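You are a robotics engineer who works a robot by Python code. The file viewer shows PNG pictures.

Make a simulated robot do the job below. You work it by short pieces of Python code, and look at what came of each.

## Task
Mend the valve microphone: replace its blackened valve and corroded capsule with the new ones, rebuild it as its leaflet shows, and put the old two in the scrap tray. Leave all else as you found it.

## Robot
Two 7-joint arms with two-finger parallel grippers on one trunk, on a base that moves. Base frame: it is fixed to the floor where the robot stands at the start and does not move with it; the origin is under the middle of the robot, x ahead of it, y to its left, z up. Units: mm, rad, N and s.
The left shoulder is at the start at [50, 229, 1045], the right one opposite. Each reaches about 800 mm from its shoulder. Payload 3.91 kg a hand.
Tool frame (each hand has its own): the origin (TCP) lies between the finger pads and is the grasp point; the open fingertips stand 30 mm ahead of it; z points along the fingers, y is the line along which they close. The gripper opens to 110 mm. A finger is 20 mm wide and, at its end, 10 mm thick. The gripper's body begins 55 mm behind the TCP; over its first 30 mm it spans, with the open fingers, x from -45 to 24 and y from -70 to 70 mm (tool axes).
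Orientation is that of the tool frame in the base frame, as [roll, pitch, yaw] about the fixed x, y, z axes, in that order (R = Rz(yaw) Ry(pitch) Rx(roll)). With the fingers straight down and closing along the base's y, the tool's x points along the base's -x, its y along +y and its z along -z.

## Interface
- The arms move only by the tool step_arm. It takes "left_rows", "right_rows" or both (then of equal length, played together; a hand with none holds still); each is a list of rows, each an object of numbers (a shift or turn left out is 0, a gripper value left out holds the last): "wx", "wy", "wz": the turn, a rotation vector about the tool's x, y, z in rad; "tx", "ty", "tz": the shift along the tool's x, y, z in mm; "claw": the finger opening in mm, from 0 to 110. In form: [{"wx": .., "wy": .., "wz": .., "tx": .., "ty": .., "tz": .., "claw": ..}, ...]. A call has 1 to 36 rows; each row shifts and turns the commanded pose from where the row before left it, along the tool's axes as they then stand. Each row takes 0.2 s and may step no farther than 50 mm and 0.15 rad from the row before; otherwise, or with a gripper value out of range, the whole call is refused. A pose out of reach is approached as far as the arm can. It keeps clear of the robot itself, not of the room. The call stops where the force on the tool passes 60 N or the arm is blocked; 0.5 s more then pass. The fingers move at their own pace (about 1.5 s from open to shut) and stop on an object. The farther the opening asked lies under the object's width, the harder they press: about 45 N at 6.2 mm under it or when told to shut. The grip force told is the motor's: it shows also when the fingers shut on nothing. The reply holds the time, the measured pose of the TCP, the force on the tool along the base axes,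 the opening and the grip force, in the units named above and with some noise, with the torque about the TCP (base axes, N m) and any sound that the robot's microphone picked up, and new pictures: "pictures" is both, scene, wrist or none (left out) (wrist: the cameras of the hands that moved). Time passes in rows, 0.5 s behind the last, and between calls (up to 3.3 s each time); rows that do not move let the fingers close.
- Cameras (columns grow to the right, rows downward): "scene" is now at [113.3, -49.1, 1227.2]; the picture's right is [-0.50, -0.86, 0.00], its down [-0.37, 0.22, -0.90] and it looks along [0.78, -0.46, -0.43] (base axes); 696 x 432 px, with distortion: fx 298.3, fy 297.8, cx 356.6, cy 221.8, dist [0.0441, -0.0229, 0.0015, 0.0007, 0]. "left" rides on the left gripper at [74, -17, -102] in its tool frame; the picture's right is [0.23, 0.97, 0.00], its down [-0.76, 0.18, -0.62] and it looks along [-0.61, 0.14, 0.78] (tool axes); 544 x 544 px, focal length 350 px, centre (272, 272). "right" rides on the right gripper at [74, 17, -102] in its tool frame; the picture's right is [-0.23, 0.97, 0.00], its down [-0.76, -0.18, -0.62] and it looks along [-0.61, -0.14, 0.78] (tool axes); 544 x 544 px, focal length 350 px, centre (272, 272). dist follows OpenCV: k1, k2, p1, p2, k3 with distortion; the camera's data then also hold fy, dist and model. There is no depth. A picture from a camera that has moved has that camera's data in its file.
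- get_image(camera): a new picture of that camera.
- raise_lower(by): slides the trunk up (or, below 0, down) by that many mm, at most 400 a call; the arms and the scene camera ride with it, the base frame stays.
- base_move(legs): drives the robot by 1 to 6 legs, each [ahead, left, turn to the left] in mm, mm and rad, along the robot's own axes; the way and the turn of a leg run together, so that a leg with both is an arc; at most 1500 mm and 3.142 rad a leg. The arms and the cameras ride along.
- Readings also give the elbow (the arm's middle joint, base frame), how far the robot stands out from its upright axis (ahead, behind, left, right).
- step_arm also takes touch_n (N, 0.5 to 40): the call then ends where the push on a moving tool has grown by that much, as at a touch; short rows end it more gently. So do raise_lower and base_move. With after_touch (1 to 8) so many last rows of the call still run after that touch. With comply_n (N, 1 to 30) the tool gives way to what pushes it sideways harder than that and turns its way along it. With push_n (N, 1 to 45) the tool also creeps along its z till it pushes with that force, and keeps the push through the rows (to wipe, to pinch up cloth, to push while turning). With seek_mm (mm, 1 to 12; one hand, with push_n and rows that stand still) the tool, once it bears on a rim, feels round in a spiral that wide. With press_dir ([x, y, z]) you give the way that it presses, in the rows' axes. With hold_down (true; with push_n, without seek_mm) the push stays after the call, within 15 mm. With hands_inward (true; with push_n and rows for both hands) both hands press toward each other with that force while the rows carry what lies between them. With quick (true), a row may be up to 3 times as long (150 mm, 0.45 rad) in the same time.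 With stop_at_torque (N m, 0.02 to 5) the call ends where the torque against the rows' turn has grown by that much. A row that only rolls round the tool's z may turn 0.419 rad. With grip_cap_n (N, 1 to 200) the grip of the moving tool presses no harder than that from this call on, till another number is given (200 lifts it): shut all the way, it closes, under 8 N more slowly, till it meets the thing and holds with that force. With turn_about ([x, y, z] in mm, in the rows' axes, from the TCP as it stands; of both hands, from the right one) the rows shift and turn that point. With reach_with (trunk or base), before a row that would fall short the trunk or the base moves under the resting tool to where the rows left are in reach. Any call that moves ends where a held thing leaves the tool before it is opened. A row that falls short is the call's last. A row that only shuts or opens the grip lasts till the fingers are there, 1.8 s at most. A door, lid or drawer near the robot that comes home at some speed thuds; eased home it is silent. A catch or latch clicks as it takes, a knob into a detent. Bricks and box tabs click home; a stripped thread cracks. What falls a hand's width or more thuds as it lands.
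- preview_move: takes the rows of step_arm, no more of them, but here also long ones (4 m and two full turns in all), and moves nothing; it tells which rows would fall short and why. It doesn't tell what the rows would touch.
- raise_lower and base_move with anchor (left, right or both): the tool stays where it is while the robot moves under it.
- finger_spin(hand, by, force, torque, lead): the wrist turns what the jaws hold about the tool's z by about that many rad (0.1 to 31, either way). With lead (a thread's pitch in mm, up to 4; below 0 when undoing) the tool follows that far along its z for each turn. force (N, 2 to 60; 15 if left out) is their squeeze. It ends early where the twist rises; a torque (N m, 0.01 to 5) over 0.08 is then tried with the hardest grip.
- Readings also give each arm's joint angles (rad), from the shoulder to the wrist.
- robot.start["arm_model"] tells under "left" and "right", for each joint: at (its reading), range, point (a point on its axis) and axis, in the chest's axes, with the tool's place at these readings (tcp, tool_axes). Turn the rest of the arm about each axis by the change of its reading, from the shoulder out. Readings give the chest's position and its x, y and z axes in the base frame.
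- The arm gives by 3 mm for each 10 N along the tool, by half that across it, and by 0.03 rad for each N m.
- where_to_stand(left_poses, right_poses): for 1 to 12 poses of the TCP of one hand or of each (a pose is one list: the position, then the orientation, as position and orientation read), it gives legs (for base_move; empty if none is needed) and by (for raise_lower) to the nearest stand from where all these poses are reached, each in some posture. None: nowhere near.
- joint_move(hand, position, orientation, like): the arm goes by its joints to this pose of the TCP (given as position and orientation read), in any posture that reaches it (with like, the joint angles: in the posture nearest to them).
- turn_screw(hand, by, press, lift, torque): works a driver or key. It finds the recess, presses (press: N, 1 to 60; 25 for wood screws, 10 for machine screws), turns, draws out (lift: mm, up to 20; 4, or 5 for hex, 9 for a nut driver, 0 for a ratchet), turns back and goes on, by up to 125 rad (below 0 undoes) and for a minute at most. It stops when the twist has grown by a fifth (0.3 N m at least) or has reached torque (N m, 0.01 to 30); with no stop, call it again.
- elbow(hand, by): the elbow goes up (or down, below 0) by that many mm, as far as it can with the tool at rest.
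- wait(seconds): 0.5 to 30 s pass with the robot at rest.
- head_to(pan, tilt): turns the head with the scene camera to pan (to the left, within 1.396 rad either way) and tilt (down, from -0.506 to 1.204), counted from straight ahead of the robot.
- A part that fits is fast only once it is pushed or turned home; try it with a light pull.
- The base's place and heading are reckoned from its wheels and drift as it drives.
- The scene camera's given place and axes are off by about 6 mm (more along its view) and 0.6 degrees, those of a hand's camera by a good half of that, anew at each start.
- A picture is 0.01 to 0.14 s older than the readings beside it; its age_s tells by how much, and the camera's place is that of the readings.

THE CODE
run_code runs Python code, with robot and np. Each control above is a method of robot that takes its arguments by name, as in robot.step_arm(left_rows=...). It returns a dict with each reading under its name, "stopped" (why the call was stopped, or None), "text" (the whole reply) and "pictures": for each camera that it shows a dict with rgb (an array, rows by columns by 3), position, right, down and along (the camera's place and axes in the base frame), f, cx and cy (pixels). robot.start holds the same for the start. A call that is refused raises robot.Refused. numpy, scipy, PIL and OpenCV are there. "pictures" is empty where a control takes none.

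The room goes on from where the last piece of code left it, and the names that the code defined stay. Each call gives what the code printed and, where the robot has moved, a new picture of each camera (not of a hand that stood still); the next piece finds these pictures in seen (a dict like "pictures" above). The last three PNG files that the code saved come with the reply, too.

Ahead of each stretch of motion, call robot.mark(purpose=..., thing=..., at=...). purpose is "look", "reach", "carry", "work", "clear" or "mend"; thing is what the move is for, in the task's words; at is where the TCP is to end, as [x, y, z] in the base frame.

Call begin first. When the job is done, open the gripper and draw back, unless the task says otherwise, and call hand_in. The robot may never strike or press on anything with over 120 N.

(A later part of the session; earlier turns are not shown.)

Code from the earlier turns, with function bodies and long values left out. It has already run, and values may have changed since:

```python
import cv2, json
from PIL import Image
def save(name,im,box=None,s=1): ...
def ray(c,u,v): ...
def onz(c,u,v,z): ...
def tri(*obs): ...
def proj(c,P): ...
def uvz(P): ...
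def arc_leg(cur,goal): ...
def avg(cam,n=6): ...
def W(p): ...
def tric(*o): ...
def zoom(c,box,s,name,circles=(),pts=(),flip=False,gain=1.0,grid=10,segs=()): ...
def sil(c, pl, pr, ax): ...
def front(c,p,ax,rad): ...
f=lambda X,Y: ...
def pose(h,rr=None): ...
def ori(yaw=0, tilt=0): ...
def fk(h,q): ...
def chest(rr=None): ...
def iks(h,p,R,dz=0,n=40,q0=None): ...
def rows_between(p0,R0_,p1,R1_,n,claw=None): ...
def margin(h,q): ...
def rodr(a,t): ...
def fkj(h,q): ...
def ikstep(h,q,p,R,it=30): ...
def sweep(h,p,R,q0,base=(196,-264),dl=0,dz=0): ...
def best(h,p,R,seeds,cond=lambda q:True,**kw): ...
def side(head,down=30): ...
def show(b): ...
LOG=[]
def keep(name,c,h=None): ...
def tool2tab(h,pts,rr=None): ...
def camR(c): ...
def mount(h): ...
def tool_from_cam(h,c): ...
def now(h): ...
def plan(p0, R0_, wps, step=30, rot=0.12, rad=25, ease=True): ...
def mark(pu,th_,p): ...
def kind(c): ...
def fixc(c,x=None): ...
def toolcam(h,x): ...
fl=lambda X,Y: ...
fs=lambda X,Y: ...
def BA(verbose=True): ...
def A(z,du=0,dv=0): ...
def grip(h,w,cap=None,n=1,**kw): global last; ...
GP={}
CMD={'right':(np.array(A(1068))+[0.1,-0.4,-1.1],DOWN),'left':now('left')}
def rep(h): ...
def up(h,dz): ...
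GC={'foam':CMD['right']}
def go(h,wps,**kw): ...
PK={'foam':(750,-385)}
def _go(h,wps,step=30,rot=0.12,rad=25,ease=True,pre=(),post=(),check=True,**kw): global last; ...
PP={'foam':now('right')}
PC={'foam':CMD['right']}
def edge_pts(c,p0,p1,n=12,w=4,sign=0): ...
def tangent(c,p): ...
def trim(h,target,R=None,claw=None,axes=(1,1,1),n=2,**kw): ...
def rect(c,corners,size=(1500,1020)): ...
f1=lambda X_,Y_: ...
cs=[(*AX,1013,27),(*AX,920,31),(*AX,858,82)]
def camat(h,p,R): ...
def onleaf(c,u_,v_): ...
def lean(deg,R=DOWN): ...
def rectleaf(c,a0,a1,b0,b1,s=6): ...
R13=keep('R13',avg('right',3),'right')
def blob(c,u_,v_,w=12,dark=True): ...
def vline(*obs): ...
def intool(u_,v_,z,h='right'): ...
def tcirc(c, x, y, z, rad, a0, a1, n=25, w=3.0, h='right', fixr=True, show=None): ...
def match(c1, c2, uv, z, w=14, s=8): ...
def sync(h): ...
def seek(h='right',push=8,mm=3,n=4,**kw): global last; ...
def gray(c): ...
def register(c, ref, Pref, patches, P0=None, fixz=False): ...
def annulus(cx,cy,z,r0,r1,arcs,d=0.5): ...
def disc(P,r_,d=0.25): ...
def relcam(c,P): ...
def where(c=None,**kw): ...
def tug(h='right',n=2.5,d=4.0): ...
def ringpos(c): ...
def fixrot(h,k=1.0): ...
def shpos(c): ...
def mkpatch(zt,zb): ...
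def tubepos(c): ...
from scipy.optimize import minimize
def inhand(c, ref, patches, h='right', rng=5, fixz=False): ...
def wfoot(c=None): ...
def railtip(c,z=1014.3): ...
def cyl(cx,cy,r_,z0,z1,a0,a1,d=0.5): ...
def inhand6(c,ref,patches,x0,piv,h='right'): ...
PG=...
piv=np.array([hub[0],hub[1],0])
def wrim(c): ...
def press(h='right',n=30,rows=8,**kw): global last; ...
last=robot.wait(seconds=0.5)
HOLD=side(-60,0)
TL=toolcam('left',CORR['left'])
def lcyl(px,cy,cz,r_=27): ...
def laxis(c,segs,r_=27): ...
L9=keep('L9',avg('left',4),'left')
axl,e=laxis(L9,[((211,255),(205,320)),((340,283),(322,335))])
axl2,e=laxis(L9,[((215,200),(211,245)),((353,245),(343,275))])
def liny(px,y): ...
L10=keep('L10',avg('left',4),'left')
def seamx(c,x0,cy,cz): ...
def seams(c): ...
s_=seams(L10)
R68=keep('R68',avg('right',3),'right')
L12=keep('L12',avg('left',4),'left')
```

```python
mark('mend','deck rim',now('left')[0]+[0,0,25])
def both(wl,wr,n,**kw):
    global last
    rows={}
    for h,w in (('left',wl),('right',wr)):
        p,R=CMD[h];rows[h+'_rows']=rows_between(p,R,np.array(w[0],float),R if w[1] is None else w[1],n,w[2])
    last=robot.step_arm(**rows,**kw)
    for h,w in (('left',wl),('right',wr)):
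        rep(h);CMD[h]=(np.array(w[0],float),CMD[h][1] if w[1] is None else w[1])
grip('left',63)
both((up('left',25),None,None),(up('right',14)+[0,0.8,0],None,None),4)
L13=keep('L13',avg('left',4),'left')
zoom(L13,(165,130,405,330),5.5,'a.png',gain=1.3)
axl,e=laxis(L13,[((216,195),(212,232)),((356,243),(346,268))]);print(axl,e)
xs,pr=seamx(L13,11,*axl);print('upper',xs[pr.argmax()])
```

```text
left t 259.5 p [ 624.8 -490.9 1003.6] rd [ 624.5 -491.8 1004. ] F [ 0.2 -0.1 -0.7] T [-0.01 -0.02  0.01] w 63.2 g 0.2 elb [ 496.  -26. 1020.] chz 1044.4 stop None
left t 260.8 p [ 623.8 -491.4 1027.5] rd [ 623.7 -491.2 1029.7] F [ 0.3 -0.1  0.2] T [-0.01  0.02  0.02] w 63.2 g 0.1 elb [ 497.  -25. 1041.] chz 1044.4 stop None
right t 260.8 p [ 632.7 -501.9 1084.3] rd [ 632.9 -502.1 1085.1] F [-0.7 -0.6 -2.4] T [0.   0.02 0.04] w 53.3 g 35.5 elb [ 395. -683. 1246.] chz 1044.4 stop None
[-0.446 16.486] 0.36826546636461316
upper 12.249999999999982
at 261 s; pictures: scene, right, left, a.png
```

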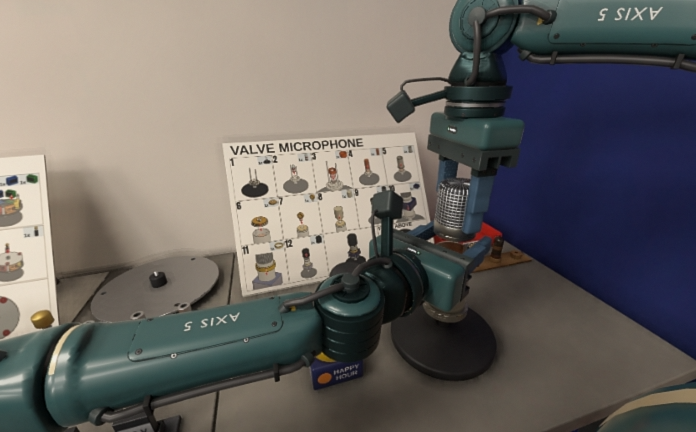

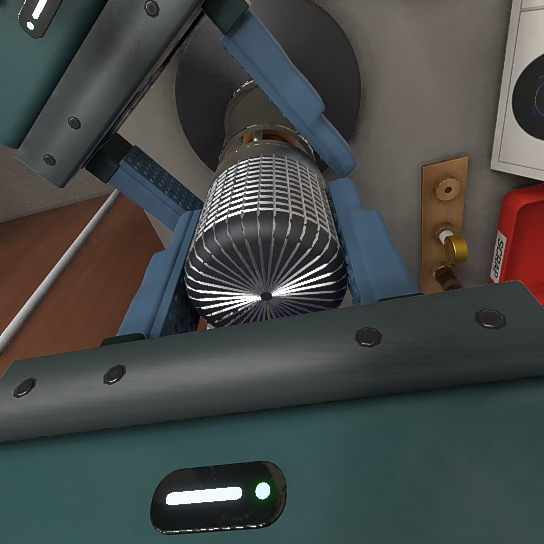

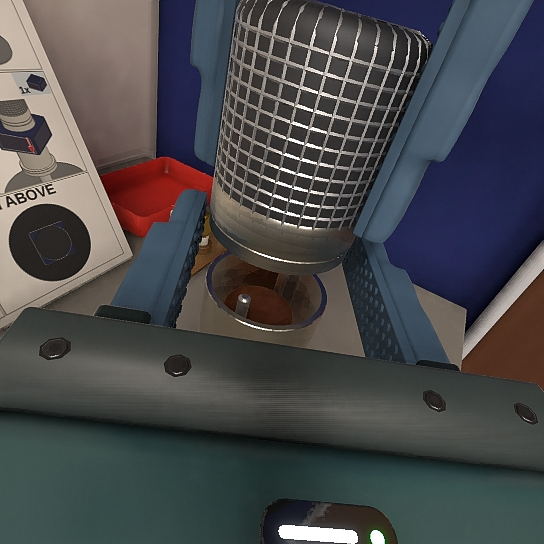

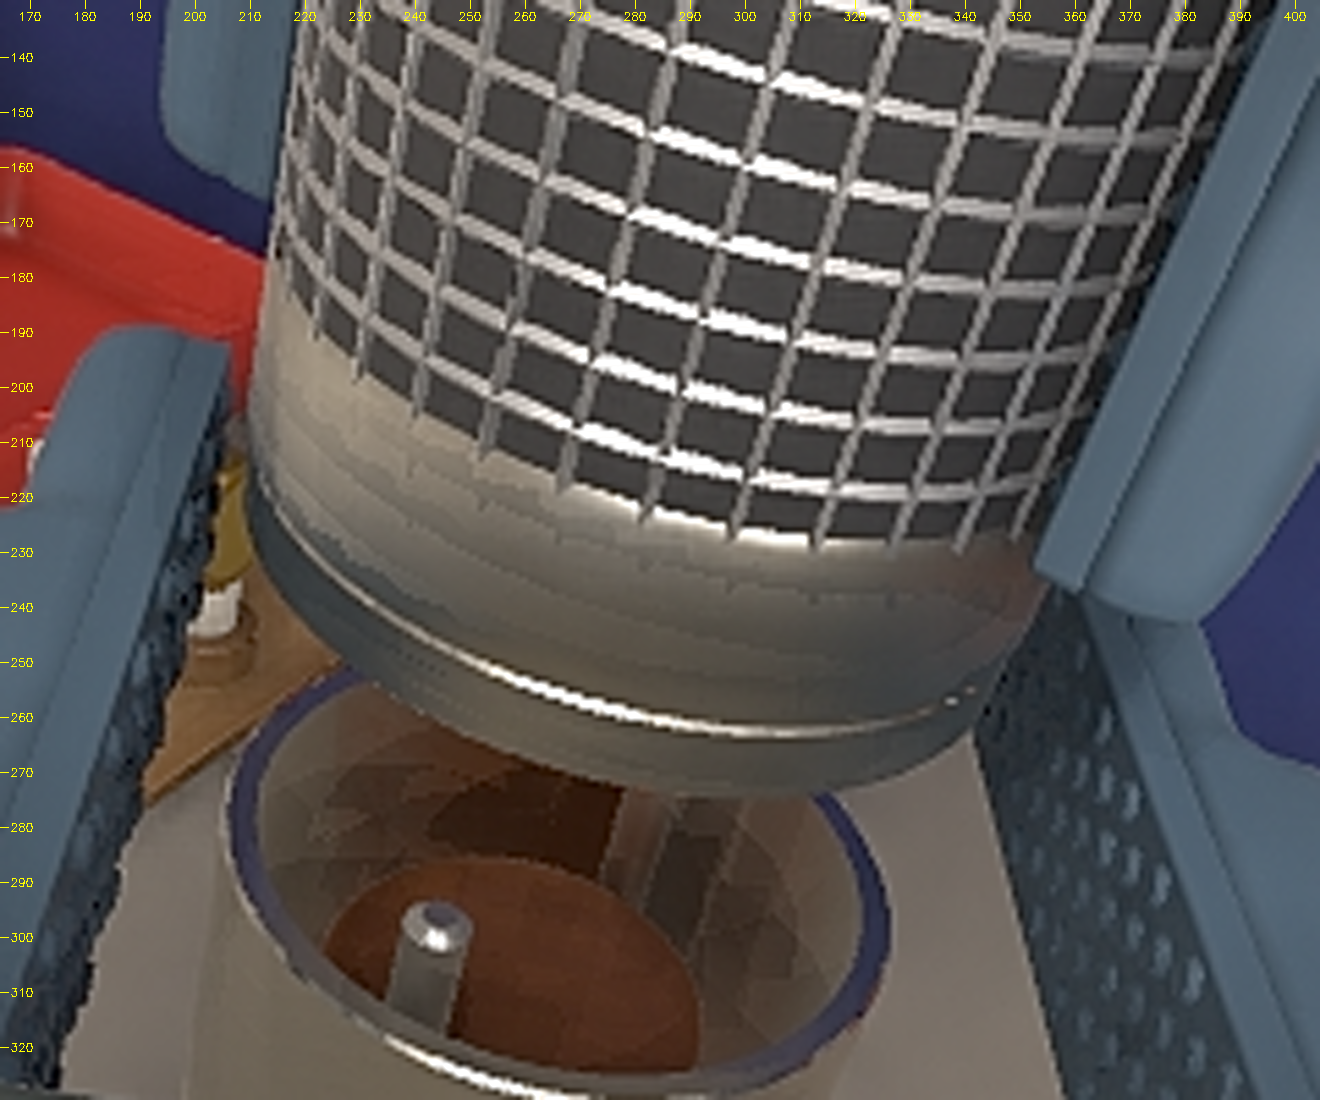

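```python
import inspect
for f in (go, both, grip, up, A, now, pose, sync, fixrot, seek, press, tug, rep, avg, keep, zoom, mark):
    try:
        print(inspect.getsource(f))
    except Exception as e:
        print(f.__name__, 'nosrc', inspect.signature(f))
print(CMD)
print(PK, PC, PP, GP, GC)
```

```text
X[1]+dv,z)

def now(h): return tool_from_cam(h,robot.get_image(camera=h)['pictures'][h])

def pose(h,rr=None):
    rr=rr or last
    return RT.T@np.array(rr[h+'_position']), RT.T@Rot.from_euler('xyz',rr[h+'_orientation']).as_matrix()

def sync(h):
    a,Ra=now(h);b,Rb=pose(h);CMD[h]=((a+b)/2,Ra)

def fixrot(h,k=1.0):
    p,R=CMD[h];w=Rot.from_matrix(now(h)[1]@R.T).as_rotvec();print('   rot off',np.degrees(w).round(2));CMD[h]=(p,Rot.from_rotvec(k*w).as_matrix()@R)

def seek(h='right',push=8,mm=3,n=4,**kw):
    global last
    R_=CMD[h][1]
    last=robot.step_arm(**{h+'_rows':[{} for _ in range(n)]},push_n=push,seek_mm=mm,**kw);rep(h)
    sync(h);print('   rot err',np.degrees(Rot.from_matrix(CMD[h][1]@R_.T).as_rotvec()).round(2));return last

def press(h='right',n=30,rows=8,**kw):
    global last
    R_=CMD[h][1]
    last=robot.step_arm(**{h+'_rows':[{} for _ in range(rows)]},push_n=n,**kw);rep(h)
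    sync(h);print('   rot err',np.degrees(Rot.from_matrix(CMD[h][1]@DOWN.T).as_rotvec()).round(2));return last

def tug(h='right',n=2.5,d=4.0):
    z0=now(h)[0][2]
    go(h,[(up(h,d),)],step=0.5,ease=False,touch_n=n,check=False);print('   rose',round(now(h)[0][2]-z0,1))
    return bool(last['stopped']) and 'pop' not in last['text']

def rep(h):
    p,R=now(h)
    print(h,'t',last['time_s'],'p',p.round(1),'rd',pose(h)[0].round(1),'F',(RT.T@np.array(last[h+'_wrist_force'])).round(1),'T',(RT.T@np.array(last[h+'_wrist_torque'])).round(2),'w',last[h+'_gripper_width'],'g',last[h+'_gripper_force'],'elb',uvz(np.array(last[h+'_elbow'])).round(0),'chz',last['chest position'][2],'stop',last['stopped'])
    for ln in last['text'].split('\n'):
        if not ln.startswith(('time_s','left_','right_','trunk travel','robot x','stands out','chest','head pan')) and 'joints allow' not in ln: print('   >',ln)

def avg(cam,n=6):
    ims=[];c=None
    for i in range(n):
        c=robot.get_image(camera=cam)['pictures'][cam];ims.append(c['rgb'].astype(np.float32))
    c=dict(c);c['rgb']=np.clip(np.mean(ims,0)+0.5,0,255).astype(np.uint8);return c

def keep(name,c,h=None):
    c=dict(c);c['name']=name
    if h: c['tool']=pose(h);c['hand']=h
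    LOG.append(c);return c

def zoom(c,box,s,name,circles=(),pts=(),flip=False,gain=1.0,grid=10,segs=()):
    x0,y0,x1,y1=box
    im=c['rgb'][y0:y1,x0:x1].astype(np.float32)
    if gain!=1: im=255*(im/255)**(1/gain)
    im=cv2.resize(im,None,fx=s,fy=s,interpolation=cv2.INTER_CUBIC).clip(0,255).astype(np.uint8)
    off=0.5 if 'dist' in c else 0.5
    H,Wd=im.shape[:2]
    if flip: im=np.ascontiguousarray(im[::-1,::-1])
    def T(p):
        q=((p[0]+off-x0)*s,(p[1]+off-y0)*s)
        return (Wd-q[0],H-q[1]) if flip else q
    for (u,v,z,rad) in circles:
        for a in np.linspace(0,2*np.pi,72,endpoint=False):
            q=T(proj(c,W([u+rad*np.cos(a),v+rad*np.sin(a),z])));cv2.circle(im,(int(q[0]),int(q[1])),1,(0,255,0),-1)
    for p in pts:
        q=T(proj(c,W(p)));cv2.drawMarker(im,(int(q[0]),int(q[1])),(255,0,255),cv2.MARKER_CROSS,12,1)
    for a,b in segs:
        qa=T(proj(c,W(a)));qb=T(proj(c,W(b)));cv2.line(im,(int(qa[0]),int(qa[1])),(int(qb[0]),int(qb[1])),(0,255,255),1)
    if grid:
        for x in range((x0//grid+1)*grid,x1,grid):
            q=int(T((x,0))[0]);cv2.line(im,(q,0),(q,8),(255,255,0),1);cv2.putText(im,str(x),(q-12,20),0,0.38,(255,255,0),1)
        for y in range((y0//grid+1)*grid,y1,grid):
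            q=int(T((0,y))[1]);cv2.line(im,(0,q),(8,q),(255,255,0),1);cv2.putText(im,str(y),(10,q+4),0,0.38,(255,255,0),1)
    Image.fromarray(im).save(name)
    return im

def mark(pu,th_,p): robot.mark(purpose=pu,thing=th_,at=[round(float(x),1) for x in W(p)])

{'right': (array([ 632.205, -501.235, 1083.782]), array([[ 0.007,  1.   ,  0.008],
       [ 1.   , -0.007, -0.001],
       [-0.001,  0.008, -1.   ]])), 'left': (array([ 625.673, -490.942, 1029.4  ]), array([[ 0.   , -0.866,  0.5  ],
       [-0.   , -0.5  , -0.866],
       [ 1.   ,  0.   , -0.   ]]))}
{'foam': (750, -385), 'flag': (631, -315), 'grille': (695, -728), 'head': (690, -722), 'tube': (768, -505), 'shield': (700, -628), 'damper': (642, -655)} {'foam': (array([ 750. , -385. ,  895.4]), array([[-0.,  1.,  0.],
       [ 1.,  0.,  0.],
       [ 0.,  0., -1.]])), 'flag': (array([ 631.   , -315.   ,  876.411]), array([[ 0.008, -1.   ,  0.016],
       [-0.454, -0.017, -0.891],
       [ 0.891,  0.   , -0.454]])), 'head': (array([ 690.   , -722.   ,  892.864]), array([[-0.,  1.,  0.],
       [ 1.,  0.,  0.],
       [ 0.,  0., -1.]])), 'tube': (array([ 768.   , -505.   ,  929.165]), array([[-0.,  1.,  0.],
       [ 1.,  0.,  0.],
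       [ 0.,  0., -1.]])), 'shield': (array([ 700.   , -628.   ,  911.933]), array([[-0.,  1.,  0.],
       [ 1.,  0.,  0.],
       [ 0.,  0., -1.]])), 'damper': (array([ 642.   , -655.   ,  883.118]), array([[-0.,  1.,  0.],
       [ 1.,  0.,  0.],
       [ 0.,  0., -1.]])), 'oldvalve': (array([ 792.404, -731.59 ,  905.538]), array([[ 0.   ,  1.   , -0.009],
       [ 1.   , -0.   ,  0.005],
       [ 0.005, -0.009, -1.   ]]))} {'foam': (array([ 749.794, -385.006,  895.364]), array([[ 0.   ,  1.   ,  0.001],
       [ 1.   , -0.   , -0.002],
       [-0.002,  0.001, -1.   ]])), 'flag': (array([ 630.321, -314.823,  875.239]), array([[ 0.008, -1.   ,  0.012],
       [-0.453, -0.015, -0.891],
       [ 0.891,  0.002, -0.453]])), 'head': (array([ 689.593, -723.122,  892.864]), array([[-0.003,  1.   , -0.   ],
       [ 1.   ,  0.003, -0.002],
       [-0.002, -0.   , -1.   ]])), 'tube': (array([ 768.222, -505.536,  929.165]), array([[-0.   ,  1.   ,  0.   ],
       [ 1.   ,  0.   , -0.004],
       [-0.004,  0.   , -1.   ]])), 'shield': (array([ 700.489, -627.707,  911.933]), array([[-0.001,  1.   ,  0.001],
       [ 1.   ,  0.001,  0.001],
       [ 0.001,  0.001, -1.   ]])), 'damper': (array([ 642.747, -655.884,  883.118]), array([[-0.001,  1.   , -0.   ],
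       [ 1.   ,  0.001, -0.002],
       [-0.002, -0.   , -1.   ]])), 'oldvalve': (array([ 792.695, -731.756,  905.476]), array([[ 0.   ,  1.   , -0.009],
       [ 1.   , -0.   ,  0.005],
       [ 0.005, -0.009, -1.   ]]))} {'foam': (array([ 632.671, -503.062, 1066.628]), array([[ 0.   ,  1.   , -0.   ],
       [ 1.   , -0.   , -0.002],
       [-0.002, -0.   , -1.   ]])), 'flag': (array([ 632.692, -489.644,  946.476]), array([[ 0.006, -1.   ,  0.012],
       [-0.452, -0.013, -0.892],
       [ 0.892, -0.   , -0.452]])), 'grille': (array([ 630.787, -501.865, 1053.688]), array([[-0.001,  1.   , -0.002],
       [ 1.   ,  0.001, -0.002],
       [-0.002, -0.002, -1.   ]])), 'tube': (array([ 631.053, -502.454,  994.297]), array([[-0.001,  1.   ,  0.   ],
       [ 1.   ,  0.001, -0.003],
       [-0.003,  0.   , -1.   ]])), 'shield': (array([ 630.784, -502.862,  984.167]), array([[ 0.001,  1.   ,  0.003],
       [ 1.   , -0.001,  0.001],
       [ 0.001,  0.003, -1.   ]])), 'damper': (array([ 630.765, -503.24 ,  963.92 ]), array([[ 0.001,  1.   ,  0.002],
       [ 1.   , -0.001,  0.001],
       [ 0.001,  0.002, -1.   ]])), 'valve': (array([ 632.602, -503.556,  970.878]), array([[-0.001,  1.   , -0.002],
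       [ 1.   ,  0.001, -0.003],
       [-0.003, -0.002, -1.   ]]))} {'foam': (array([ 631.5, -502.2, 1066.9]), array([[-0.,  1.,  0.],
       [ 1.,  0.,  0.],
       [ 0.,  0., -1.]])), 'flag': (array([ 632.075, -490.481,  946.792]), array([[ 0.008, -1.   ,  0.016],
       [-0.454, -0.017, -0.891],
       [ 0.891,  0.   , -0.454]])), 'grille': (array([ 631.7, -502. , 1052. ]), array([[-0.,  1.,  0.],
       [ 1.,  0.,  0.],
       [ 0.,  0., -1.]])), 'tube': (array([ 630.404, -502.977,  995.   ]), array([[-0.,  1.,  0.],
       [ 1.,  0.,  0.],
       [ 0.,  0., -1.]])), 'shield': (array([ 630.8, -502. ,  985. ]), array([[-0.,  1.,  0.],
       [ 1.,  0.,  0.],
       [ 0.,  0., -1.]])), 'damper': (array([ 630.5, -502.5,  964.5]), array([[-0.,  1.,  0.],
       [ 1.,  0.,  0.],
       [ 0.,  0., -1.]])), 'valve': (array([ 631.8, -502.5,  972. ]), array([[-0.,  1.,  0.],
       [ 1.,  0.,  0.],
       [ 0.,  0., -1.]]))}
at 261 s; pictures: none, as the robot has not moved
```

```python
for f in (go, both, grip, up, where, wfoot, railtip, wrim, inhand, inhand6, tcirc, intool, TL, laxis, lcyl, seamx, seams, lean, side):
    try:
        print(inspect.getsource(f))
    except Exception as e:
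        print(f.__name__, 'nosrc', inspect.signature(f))
print([ (c['name']) for c in LOG])
cl=avg('left');cr=avg('right');cs=avg('scene')
Image.fromarray(cl['rgb']).resize((1088,1088),Image.BICUBIC).save('a.png')
Image.fromarray(cr['rgb']).resize((1088,1088),Image.BICUBIC).save('b.png')
Image.fromarray(cs['rgb']).resize((1392,864),Image.BICUBIC).save('c.png')
```

```text
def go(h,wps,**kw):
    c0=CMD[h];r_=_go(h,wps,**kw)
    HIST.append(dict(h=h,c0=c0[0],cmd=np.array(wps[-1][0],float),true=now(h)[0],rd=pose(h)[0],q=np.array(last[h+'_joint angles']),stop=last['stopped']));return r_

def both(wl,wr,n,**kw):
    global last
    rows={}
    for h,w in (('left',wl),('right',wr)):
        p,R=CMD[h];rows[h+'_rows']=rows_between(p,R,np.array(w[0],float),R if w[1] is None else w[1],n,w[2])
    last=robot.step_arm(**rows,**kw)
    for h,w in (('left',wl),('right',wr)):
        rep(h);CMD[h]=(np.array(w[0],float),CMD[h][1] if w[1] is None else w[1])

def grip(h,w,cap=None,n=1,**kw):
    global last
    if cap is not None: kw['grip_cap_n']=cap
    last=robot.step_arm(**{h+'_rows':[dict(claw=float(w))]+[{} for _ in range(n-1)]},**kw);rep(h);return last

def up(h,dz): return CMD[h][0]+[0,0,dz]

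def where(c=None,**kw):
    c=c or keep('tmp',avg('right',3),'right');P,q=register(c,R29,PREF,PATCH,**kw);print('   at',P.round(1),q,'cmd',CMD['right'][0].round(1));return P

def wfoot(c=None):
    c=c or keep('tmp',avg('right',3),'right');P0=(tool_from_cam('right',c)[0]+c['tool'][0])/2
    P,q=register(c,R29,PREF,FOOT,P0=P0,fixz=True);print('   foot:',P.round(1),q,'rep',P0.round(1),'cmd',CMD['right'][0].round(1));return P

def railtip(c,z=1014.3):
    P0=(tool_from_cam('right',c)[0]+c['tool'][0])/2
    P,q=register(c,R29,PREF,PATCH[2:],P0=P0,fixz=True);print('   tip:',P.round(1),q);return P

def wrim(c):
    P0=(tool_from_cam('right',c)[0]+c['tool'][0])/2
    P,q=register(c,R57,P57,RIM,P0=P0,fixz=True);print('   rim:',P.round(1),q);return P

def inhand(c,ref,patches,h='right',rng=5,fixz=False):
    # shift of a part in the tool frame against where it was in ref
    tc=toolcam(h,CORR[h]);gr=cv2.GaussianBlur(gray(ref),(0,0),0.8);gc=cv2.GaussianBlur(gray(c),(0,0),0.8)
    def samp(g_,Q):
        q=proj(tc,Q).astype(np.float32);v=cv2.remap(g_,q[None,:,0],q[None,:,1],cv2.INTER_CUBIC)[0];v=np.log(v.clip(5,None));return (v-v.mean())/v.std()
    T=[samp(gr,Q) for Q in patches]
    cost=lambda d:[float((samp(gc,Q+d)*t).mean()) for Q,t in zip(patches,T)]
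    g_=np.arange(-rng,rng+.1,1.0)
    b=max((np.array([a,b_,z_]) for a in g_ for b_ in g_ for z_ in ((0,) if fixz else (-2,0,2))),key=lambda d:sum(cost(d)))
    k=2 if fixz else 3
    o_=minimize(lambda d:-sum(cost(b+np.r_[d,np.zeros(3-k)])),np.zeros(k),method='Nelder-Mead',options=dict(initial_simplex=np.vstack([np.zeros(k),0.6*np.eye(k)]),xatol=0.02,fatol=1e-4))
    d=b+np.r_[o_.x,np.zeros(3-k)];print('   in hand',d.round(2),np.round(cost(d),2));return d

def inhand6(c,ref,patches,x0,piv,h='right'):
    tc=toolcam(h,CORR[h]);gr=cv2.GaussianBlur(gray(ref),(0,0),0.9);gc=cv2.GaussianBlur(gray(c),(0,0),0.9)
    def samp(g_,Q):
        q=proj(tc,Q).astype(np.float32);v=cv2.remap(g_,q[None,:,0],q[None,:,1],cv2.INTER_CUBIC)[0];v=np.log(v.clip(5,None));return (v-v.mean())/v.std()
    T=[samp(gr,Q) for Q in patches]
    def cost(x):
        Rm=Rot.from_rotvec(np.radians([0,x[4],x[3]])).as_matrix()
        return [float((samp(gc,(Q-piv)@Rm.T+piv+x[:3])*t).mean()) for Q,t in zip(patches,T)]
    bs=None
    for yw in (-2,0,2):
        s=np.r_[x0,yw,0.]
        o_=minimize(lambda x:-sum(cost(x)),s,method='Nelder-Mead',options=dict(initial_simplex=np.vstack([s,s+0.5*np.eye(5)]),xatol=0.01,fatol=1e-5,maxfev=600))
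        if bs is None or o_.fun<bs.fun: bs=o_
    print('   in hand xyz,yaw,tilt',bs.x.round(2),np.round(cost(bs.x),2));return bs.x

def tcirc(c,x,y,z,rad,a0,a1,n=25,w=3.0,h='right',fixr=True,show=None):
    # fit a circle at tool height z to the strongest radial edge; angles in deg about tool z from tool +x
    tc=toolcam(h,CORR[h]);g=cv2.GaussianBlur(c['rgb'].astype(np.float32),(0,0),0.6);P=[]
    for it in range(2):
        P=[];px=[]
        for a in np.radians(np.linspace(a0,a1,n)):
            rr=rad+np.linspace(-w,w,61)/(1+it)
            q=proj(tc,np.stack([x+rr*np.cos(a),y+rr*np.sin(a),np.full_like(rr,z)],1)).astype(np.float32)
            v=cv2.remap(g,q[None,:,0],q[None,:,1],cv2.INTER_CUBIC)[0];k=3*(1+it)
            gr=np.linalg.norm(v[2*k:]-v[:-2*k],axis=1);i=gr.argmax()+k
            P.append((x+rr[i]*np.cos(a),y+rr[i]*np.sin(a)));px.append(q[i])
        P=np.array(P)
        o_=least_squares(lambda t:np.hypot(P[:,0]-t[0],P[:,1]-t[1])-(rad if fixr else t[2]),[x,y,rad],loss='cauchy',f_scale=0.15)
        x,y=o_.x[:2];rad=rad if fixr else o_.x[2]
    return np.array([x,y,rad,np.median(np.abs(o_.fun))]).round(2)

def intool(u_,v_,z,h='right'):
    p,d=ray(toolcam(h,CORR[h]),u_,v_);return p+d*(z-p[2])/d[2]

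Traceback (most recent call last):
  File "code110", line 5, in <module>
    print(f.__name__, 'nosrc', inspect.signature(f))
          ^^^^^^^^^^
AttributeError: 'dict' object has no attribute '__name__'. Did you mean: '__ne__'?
at 261 s; pictures: none, as the robot has not moved
```

```python
print([ (c['name']) for c in LOG if c['name']!='tmp'])
cl=avg('left');cr=avg('right');cs=avg('scene')
Image.fromarray(cl['rgb']).resize((1088,1088),Image.BICUBIC).save('a.png')
Image.fromarray(cr['rgb']).resize((1088,1088),Image.BICUBIC).save('b.png')
Image.fromarray(cs['rgb']).resize((1392,864),Image.BICUBIC).save('c.png')
```

```text
['R2', 'L2', 'S2', 'R3', 'R4', 'R5', 'R6', 'R7', 'S3', 'L3', 'L4', 'L5', 'L6', 'R8', 'R9', 'S4', 'R10', 'S5', 'R11', 'S6', 'R12', 'S7', 'R13', 'R14', 'R15', 'R16', 'R17', 'S8', 'R18', 'R19', 'R20', 'S9', 'R21', 'R22', 'R23', 'R24', 'R25', 'R26', 'R27', 'S10', 'R28', 'R29', 'R30', 'R31', 'S11', 'R32', 'R33', 'R34', 'R35', 'R36', 'R37', 'R38', 'R39', 'R40', 'R41', 'R42', 'R43', 'R44', 'R45', 'R46', 'R47', 'R48', 'R49', 'R50', 'R51', 'R52', 'R53', 'R54', 'R55', 'R56', 'R57', 'R58', 'R59', 'R60', 'R61', 'R62', 'S12', 'R63', 'R64', 'S13', 'R65', 'S14', 'R66', 'S15', 'R67', 'S16', 'L7', 'L8', 'L9', 'L10', 'L11', 'R68', 'L12', 'L13']
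at 261 s; pictures: a.png, b.png, c.png
```

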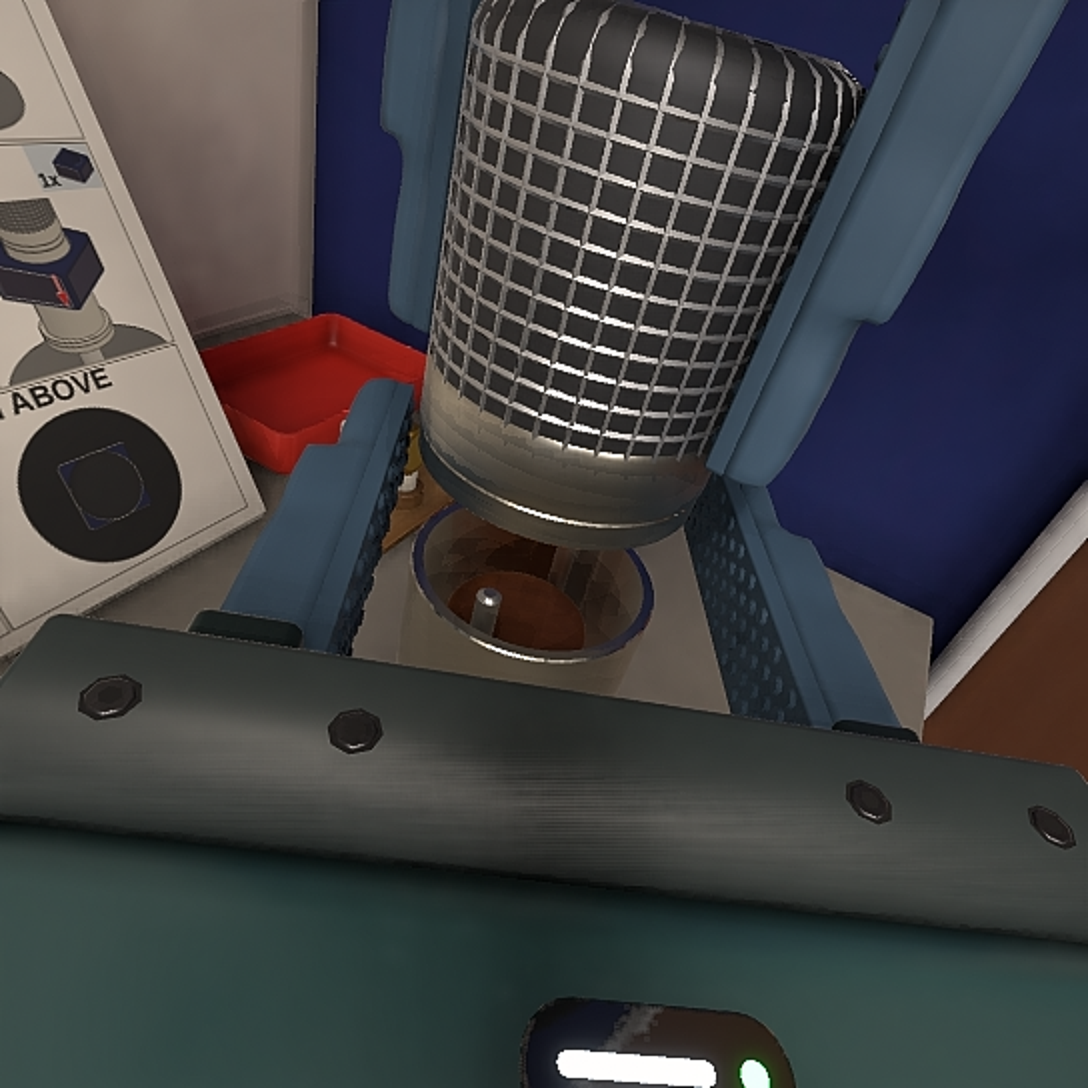

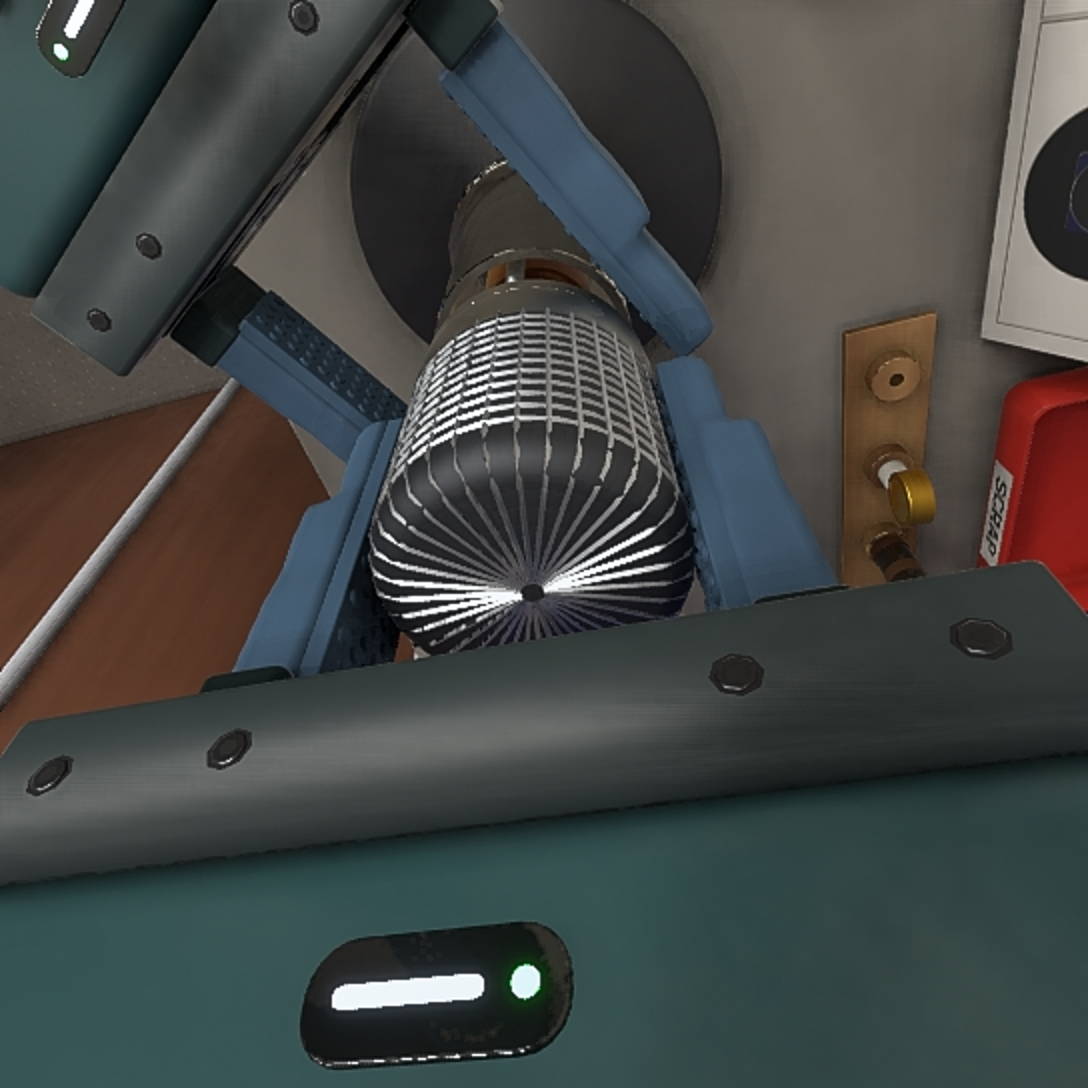

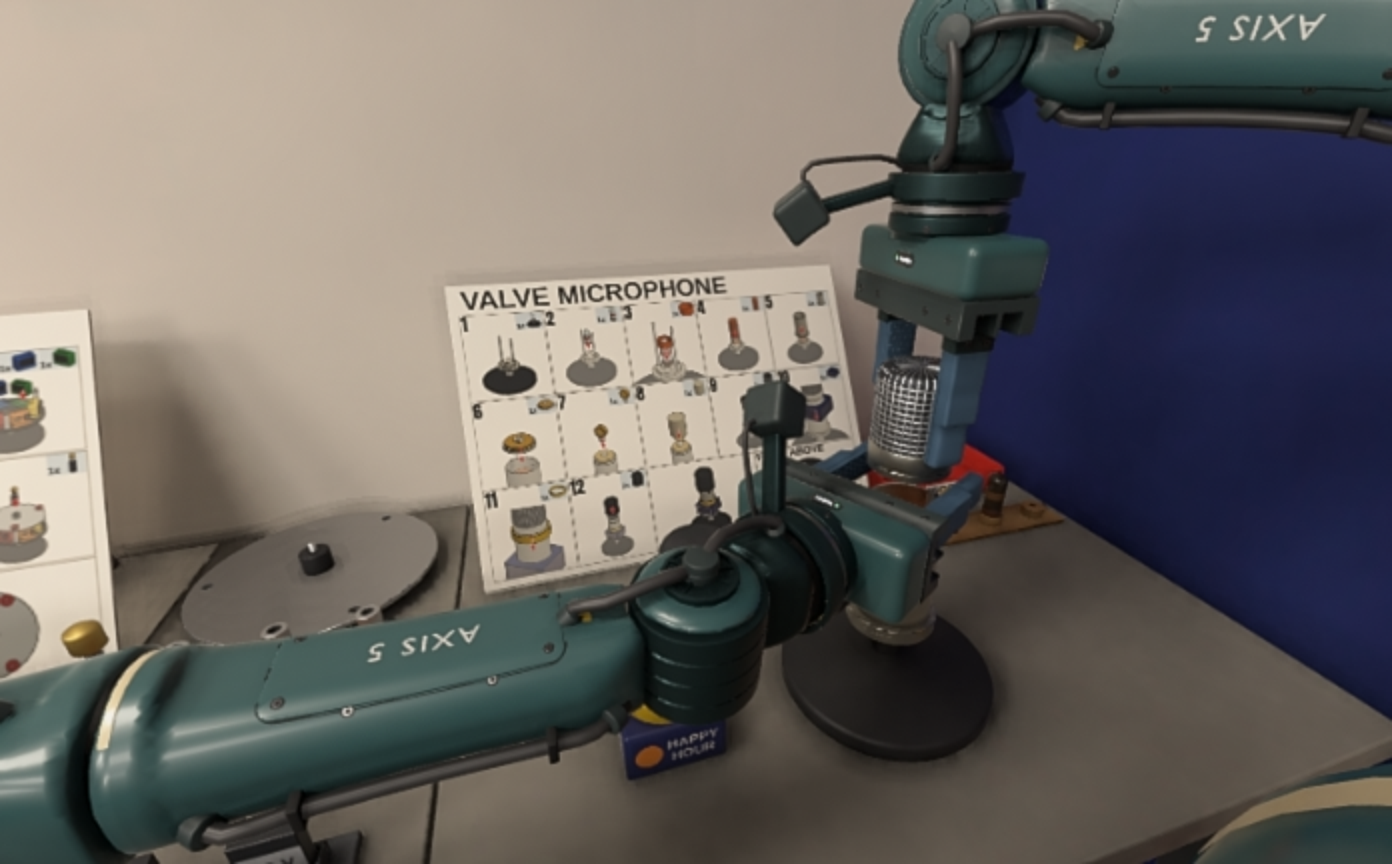

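```python
mark('reach','capsule deck',up('left',1.4))
go('left',[(up('left',1.4),)],step=0.7,ease=False,check=False,post=[{}])
c=keep('L14',avg('left',6),'left');seams(c)
zoom(fixc(c),(180,180,400,340),5,'a.png',gain=1.5)
```

```text
left t 261.6 p [ 624.5 -490.9 1028.8] rd [ 625.2 -491.7 1030.1] F [ 0.1 -0.2  0. ] T [ 0.03 -0.03  0.  ] w 63.2 g 0.2 elb [ 501.  -28. 1043.] chz 1044.4 stop None
   err [-1.1  0.1 -2. ] [-0.08 -0.13 -0.24]
axis [ 1.7 17.3] upper 9.5 tubetop 7.6
at 262 s; pictures: scene, a.png
```

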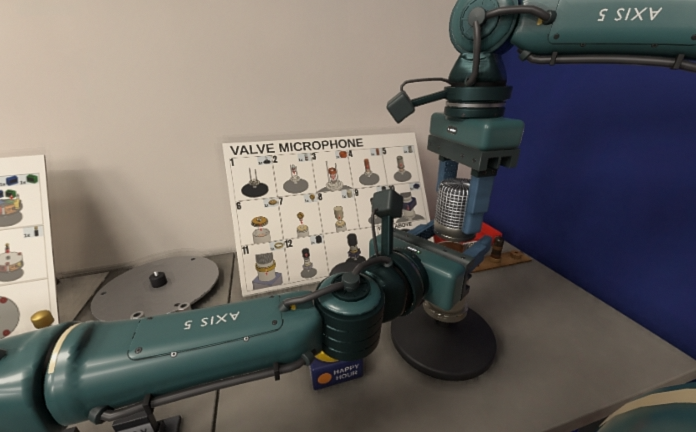

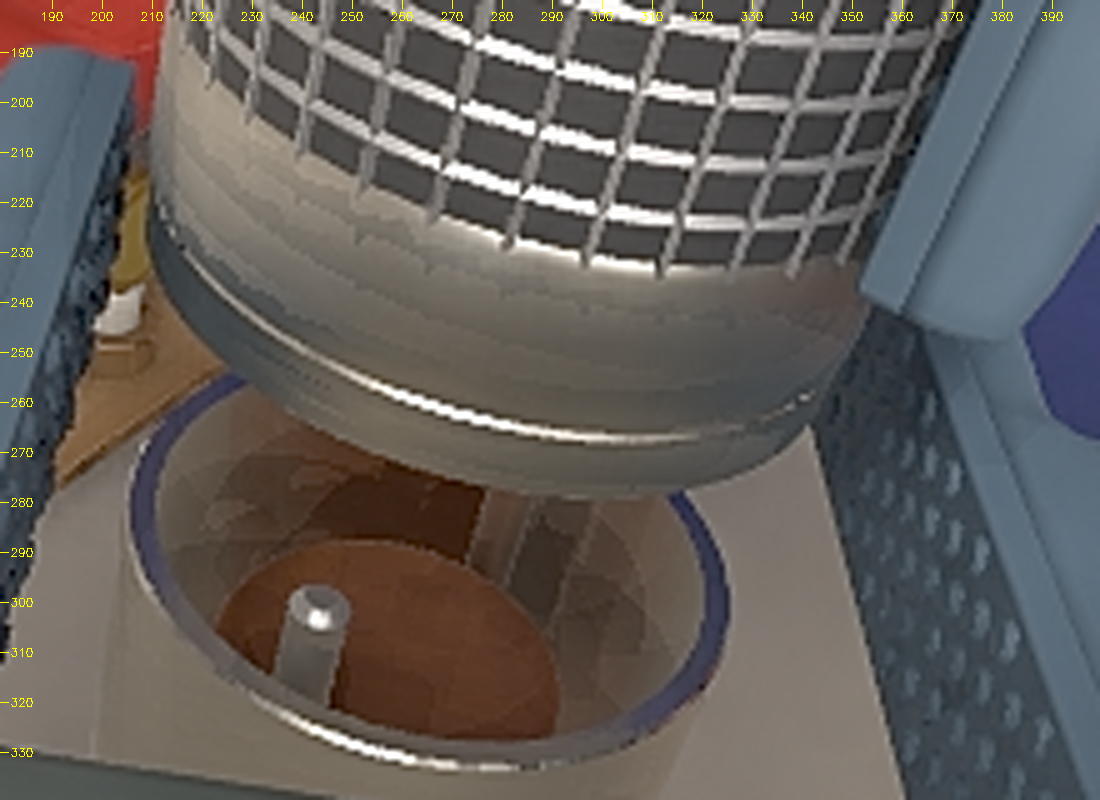

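```python
L=lambda n:[c for c in LOG if c['name']==n][-1]
for n in('L13','L14'):
    for cz in (13,14,15):
        xs,pr=seamx(L(n),12,-0.4,cz);print(n,cz,xs[pr.argmax()].round(2),pr.max().round(1))
# fit full circle to the seam highlight
def seamfit(c):
    g_=cv2.GaussianBlur(gray(c),(0,0),0.6)
    def f(x):
        a_=np.radians(np.linspace(-55,60,80));q=proj(TL,np.stack([np.full_like(a_,x[0]),x[1]+27*np.sin(a_),x[2]-27*np.cos(a_)],1)).astype(np.float32)
        return -np.log(cv2.remap(g_,q[None,:,0],q[None,:,1],cv2.INTER_CUBIC).clip(5,None)).mean()
    bs=min((minimize(f,s,method='Nelder-Mead',options=dict(initial_simplex=np.vstack([s,s+0.5*np.eye(3)]))) for s in [np.array([x_,0,z_]) for x_ in(10.5,11,11.5,12,12.5) for z_ in(13,14,15)]),key=lambda o:o.fun)
    return bs.x.round(2),round(bs.fun,3)
print(seamfit(L('L13')),seamfit(L('L14')))
```

```text
L13 13 14.7 164.8
L13 14 14.0 172.3
L13 15 13.3 178.4
L14 13 12.9 169.5
L14 14 12.15 175.6
L14 15 11.45 181.6
(array([12.12, -1.41, 16.69]), np.float64(-4.625)) (array([10.83, -1.39, 15.89]), np.float64(-4.616))
at 262 s; pictures: none, as the robot has not moved
```

```python
mark('reach','capsule deck',CMD['left'][0])
grip('left',40,cap=60,n=3)
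rep('right')
c=keep('L15',avg('left',6),'left');print(seamfit(c))
zoom(fixc(c),(180,180,400,340),5,'a.png',gain=1.5)
c=keep('R69',avg('right',4),'right')
zoom(fixc(c),(160,100,400,260),5,'b.png',gain=1.5)
```

```text
left t 262.8 p [ 624.1 -490.2 1030.5] rd [ 624.7 -489.6 1030.6] F [1.7 0.9 0.1] T [-0.05  0.06  0.01] w 52.5 g 45.4 elb [ 499.  -26. 1041.] chz 1044.4 stop None
right t 262.8 p [ 631.4 -502.7 1084.6] rd [ 631.2 -502.2 1083.6] F [-2.  -1.7  0.5] T [-0.    0.04  0.01] w 53.3 g 35.5 elb [ 392. -682. 1243.] chz 1044.4 stop None
(array([10.88,  0.31, 16.42]), np.float64(-4.619))
at 263 s; pictures: scene, left, a.png, b.png
```

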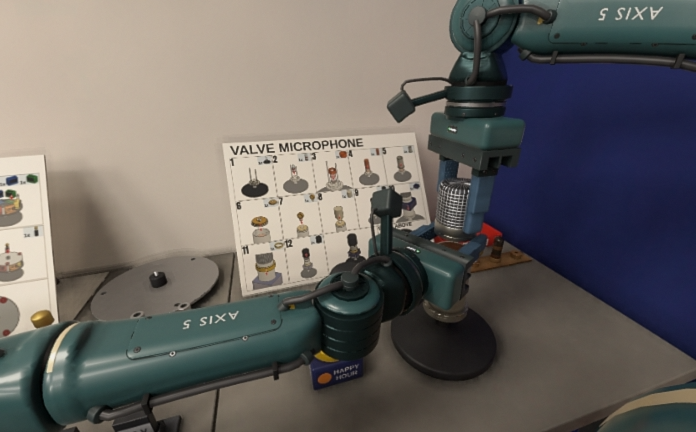

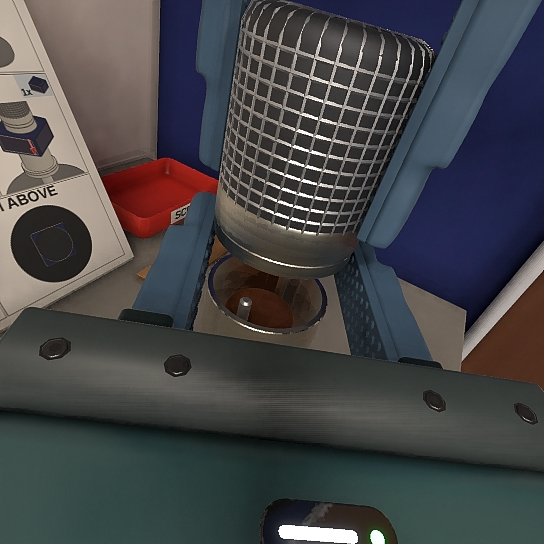

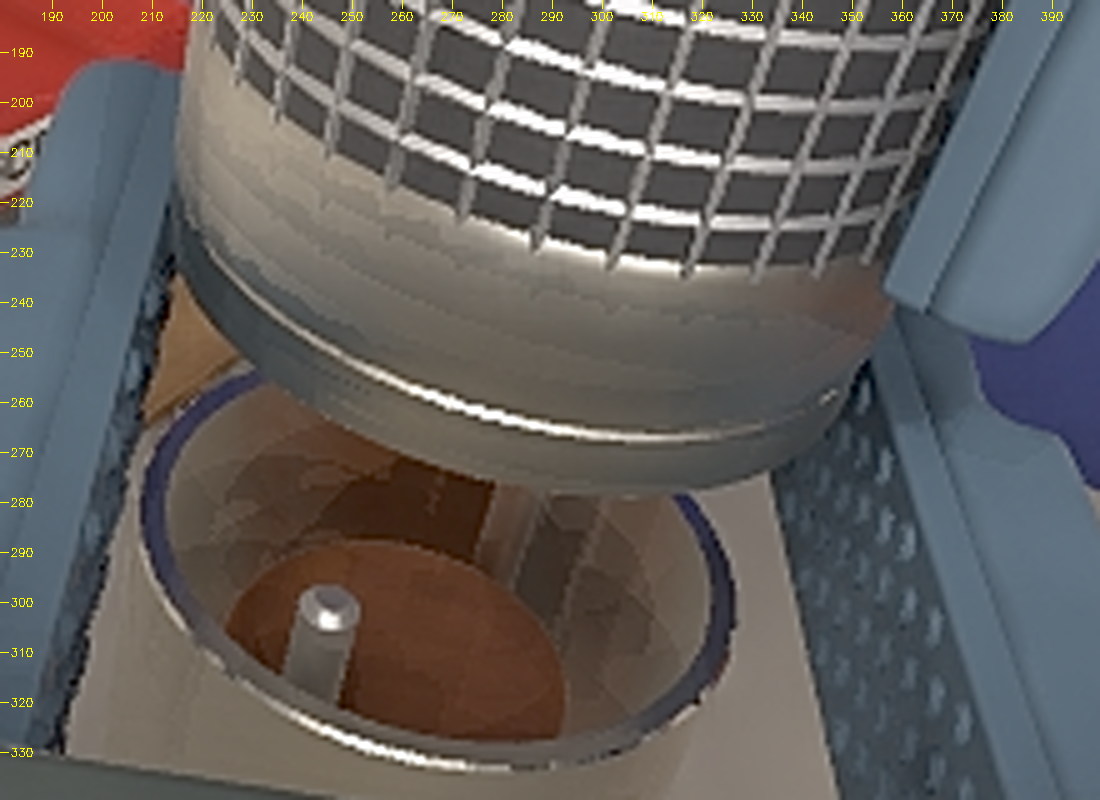

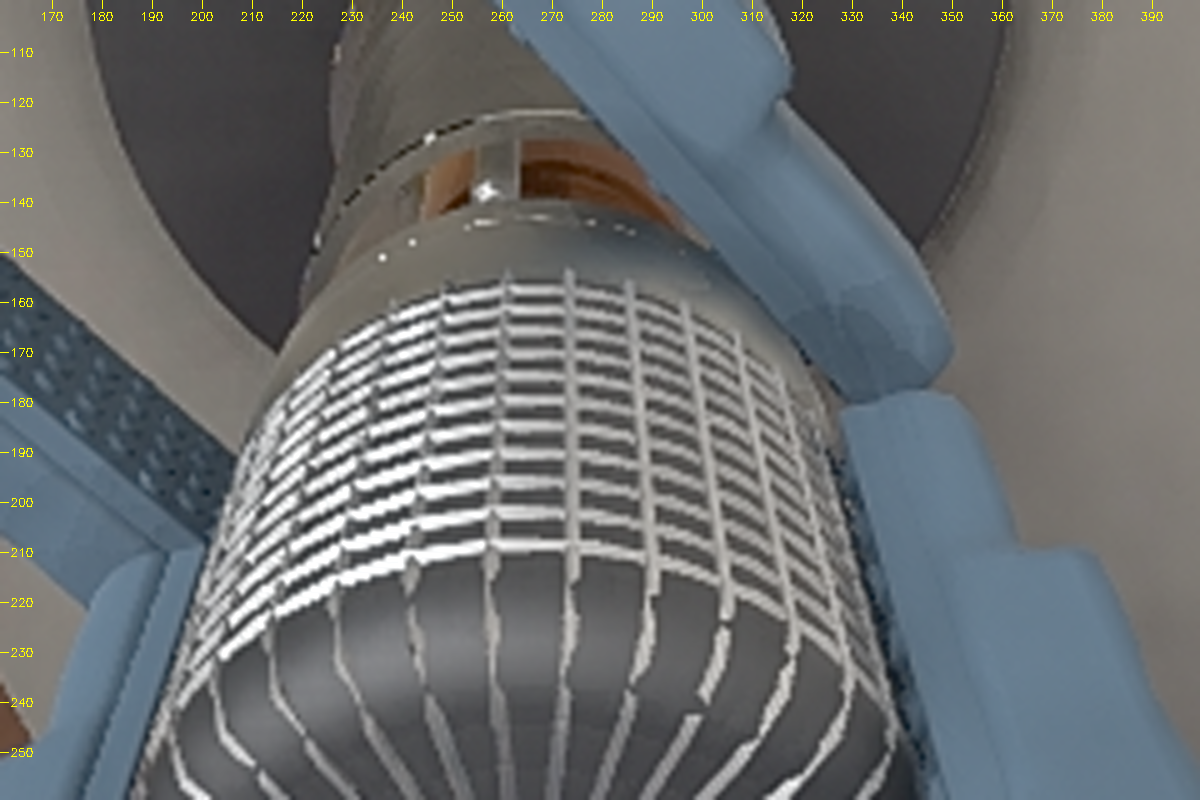

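```python
mark('work','grille',up('right',13))
go('right',[(up('right',13),)],step=0.8,ease=False,touch_n=28,check=False)
rep('left')
c=keep('L16',avg('left',6),'left');print(seamfit(c))
zoom(fixc(c),(180,160,400,320),5,'a.png',gain=1.5)
c=keep('R70',avg('right',4),'right')
zoom(fixc(c),(160,100,400,260),5,'b.png',gain=1.5)
```

```text
right t 266.6 p [ 632.3 -501.1 1092.6] rd [ 631.5 -502.6 1091.5] F [ -1.7  -3.3 -17.4] T [-0.07 -0.07  0.  ] w 53.3 g 35.6 elb [ 390. -678. 1244.] chz 1044.4 stop None
   err [ 0.1  0.1 -4.2] [-0.27  0.16 -0.04]
left t 266.6 p [ 625.2 -489.7 1038.7] rd [ 625.9 -490.8 1037.5] F [ 1.5  2.4 14.2] T [-0.31  0.05  0.03] w 52.3 g 45.1 elb [ 498.  -25. 1046.] chz 1044.4 stop None
(array([11.54,  0.09, 15.96]), np.float64(-4.635))
at 267 s; pictures: scene, right, left, a.png, b.png
```

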